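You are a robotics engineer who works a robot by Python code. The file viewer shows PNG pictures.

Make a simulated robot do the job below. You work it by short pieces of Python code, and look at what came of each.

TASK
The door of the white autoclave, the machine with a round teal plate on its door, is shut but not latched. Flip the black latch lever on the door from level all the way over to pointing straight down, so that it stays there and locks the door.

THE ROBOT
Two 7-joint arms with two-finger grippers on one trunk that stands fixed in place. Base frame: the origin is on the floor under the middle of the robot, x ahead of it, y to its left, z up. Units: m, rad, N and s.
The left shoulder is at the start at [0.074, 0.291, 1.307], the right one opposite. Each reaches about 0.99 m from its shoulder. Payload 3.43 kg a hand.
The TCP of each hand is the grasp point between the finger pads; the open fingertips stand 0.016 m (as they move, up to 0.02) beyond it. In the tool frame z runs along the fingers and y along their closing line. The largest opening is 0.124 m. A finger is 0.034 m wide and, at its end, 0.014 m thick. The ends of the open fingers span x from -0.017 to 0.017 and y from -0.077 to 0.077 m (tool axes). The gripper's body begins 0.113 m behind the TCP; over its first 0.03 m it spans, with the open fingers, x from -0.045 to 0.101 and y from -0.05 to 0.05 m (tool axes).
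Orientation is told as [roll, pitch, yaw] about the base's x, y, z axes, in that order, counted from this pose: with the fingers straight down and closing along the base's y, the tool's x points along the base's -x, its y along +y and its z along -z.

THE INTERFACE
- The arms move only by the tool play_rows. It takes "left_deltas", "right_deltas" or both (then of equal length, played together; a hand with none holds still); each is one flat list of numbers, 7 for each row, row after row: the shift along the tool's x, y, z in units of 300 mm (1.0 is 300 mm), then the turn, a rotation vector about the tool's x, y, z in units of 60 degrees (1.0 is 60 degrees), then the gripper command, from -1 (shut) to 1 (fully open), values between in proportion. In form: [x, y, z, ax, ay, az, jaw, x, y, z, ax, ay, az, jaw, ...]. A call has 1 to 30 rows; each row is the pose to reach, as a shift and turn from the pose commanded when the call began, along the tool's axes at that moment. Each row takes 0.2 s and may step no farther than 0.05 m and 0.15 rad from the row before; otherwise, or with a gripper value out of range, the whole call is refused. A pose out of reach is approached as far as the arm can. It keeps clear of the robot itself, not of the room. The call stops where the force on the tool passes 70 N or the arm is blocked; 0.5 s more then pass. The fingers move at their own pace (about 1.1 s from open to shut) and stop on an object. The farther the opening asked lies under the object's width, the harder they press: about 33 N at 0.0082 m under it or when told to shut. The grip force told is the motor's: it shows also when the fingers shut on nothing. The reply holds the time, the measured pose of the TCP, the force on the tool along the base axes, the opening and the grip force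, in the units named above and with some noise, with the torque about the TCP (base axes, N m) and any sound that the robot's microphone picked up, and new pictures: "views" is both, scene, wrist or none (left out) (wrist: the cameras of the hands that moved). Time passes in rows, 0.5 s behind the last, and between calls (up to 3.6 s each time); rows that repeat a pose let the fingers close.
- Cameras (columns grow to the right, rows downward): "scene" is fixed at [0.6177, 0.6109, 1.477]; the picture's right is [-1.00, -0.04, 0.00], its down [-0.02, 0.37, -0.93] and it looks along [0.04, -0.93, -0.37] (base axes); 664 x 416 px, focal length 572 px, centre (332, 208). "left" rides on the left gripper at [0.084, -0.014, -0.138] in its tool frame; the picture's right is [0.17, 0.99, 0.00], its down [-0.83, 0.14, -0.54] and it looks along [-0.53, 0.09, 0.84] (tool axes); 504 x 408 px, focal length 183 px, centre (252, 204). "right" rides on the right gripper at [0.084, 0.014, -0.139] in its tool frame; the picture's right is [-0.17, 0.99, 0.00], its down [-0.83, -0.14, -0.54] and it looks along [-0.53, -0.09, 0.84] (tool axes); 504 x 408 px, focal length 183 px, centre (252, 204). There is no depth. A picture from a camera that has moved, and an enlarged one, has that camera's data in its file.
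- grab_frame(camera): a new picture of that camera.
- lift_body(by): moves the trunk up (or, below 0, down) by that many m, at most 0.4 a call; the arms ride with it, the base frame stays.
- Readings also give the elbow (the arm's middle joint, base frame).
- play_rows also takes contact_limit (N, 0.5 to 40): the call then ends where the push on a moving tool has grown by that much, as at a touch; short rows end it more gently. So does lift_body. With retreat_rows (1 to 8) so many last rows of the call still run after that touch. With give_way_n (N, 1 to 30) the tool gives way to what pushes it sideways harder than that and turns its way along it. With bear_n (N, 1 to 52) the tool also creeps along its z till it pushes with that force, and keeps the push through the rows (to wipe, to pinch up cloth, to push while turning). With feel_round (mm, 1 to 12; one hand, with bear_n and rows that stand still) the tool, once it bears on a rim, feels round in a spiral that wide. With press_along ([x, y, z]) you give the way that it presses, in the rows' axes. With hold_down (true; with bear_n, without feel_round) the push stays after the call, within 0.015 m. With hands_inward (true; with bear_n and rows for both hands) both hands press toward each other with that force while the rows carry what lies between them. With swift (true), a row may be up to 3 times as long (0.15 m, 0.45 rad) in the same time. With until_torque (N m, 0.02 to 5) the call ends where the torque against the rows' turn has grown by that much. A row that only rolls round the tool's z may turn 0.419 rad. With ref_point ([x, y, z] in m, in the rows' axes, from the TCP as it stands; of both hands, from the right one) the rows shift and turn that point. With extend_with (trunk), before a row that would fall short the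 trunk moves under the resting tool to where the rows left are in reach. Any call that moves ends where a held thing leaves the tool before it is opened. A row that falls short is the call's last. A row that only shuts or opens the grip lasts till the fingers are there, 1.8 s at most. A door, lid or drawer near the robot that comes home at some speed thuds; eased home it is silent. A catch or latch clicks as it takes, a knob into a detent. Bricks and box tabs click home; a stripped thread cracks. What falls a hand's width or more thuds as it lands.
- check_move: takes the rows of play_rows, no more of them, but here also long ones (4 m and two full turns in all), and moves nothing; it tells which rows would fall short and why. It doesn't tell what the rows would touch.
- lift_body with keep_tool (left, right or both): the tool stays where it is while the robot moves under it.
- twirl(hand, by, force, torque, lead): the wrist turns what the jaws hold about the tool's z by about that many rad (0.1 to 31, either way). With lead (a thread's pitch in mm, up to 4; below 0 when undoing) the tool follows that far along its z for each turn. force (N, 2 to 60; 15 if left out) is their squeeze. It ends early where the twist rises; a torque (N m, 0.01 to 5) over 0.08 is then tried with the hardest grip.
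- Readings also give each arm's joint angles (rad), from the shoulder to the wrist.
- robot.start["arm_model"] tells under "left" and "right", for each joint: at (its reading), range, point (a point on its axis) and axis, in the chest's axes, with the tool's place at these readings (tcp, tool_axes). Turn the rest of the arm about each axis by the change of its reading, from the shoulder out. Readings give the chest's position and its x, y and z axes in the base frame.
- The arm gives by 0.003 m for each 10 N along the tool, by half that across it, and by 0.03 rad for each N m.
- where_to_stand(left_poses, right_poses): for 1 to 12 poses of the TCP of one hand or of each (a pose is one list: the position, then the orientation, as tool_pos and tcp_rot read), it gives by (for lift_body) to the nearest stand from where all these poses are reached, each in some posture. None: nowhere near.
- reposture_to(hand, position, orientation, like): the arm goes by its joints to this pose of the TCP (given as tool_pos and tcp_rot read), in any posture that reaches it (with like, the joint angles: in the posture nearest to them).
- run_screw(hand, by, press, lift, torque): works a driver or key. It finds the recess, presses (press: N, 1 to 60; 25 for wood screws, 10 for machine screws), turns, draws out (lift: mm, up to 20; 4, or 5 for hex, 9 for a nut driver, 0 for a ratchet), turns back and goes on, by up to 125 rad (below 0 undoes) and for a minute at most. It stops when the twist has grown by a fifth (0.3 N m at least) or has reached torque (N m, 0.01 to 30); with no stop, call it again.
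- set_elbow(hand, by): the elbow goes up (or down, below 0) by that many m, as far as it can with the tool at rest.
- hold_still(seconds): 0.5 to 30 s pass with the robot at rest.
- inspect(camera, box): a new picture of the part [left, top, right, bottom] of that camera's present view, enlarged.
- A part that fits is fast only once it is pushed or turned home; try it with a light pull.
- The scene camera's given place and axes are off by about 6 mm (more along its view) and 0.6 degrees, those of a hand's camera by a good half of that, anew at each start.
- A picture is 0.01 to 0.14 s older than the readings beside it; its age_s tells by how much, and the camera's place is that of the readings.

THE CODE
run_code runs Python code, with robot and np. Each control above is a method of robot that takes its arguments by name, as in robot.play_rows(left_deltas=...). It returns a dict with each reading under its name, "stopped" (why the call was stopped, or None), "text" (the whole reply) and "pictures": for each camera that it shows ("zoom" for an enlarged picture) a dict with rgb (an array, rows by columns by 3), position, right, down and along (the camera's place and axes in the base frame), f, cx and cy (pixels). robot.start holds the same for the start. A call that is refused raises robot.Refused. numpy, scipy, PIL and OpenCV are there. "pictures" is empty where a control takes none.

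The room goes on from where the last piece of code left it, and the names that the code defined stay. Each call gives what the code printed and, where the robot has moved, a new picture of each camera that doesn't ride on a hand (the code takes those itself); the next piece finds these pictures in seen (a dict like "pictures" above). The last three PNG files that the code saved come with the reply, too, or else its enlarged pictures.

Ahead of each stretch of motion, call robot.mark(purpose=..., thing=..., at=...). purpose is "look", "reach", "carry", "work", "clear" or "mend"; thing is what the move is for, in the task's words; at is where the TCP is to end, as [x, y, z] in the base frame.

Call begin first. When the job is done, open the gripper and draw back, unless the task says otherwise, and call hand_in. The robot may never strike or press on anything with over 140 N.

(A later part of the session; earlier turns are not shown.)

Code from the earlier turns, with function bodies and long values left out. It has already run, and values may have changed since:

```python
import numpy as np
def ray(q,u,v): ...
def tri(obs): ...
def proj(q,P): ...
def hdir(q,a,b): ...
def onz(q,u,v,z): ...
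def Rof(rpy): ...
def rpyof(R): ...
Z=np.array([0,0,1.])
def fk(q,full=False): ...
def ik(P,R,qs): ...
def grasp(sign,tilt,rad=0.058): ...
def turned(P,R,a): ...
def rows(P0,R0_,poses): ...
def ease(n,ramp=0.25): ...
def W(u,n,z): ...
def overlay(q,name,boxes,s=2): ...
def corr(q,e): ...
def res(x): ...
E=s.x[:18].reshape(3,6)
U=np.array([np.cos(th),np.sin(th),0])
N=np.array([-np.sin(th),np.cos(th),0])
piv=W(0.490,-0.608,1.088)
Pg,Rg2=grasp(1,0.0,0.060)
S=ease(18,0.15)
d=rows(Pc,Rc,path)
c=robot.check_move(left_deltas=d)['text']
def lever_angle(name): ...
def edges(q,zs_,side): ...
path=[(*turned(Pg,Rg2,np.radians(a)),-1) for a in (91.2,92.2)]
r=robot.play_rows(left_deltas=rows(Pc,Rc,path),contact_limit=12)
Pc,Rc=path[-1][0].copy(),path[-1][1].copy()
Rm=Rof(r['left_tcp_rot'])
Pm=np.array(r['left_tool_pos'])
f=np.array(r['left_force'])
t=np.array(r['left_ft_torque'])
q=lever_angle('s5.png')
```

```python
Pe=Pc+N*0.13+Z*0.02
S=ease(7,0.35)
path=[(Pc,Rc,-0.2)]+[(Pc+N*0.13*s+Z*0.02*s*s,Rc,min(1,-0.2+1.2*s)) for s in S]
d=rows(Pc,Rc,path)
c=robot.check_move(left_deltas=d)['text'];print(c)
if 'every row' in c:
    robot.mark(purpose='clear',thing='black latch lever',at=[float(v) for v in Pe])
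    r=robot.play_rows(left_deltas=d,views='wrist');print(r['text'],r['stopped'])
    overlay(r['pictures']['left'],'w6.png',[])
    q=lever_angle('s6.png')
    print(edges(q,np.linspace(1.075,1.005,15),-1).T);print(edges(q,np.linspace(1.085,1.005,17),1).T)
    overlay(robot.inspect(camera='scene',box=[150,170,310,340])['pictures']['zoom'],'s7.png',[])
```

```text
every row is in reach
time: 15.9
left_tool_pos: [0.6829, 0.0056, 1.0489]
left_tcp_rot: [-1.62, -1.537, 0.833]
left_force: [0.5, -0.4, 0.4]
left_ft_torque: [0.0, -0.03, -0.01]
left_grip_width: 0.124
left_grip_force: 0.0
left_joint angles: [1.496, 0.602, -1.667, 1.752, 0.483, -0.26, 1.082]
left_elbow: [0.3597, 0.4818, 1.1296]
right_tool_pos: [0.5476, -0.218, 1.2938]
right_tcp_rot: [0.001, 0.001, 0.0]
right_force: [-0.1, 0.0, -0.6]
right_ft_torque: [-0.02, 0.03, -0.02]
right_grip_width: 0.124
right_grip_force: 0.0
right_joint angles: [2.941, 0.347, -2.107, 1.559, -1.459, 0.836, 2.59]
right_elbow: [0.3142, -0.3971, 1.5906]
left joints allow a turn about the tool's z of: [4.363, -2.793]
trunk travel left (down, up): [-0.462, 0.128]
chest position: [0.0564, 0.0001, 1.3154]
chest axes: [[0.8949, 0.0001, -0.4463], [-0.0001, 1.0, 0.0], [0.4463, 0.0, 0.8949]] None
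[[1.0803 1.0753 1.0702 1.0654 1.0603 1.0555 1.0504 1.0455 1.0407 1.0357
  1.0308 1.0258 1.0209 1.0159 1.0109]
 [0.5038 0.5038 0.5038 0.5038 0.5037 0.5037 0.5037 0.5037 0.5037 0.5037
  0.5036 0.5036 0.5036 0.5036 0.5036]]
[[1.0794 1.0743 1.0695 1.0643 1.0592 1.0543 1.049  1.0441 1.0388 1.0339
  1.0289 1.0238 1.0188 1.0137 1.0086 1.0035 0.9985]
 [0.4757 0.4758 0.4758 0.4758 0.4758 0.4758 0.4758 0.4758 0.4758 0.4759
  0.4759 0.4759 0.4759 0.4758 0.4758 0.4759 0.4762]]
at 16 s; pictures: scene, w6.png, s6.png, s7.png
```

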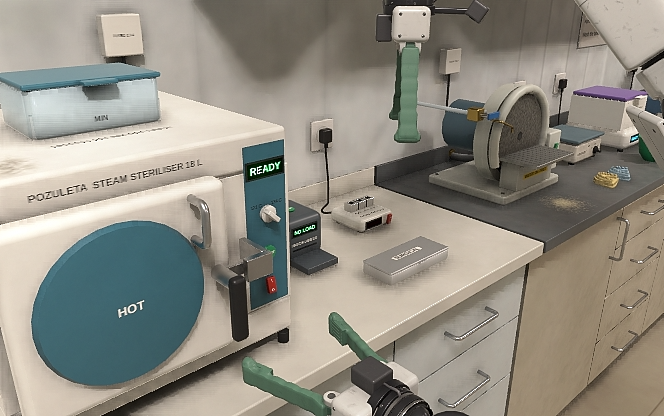

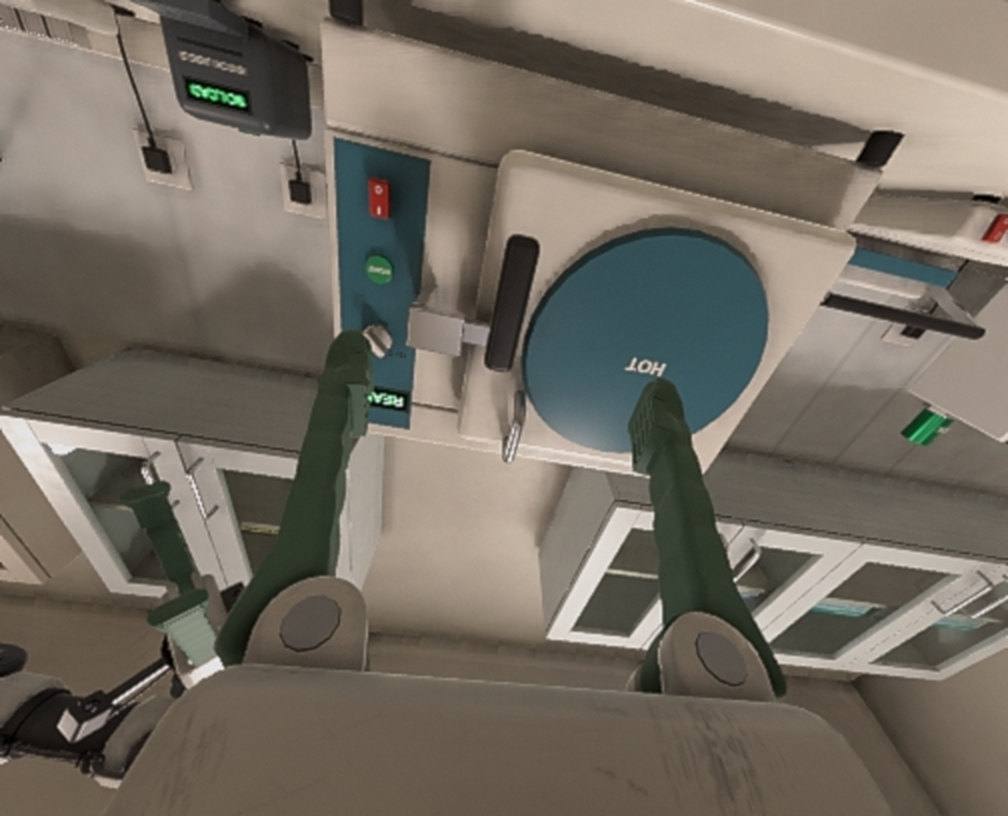

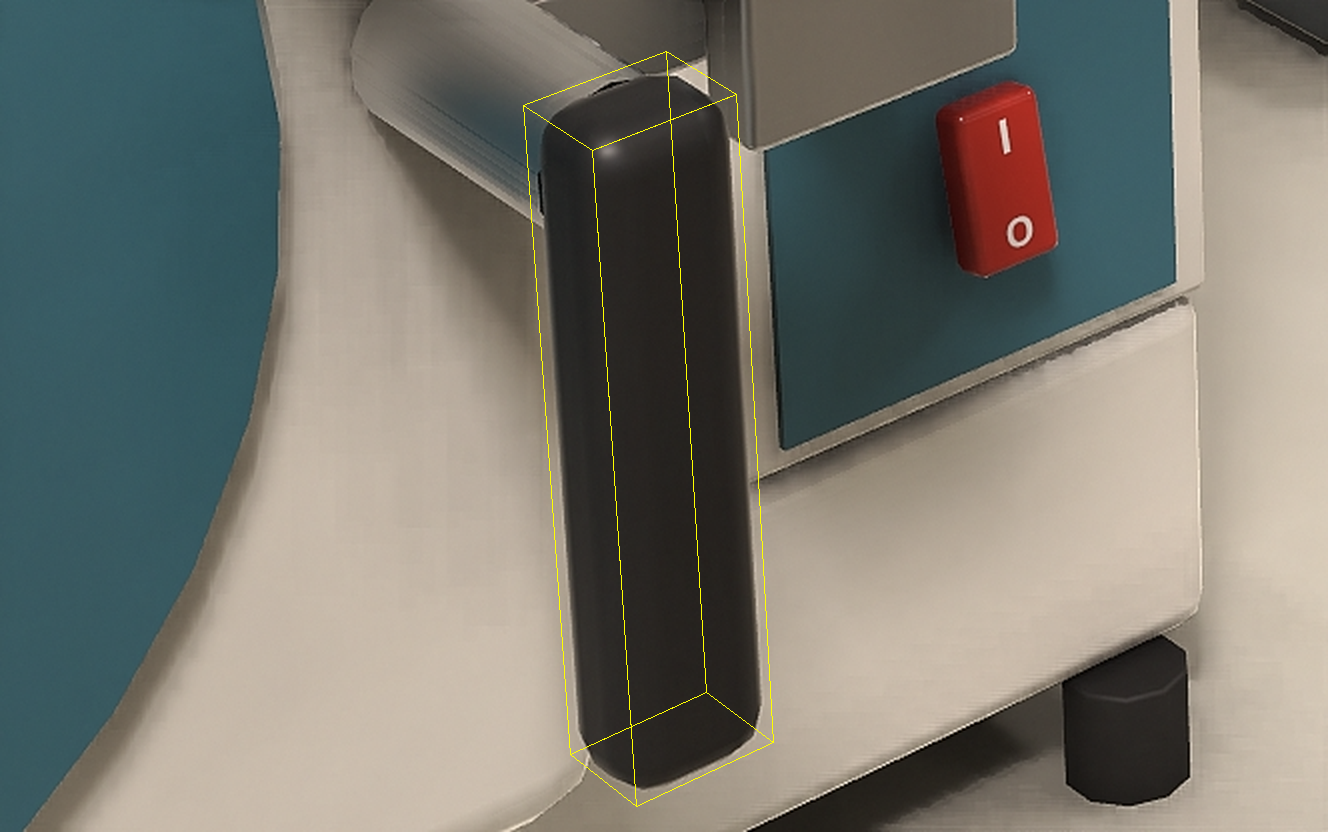

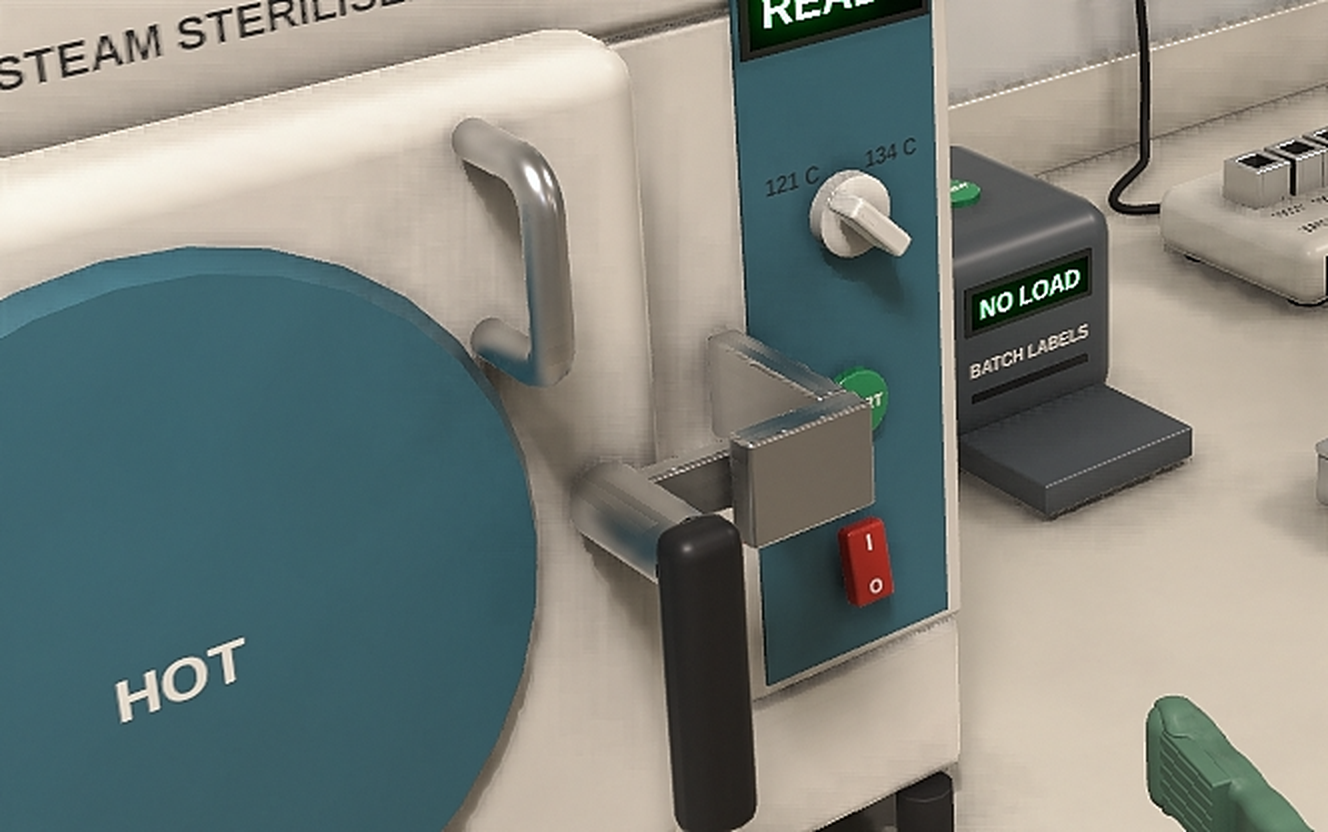

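Request:
hand_in()

```text
Handed in.
```

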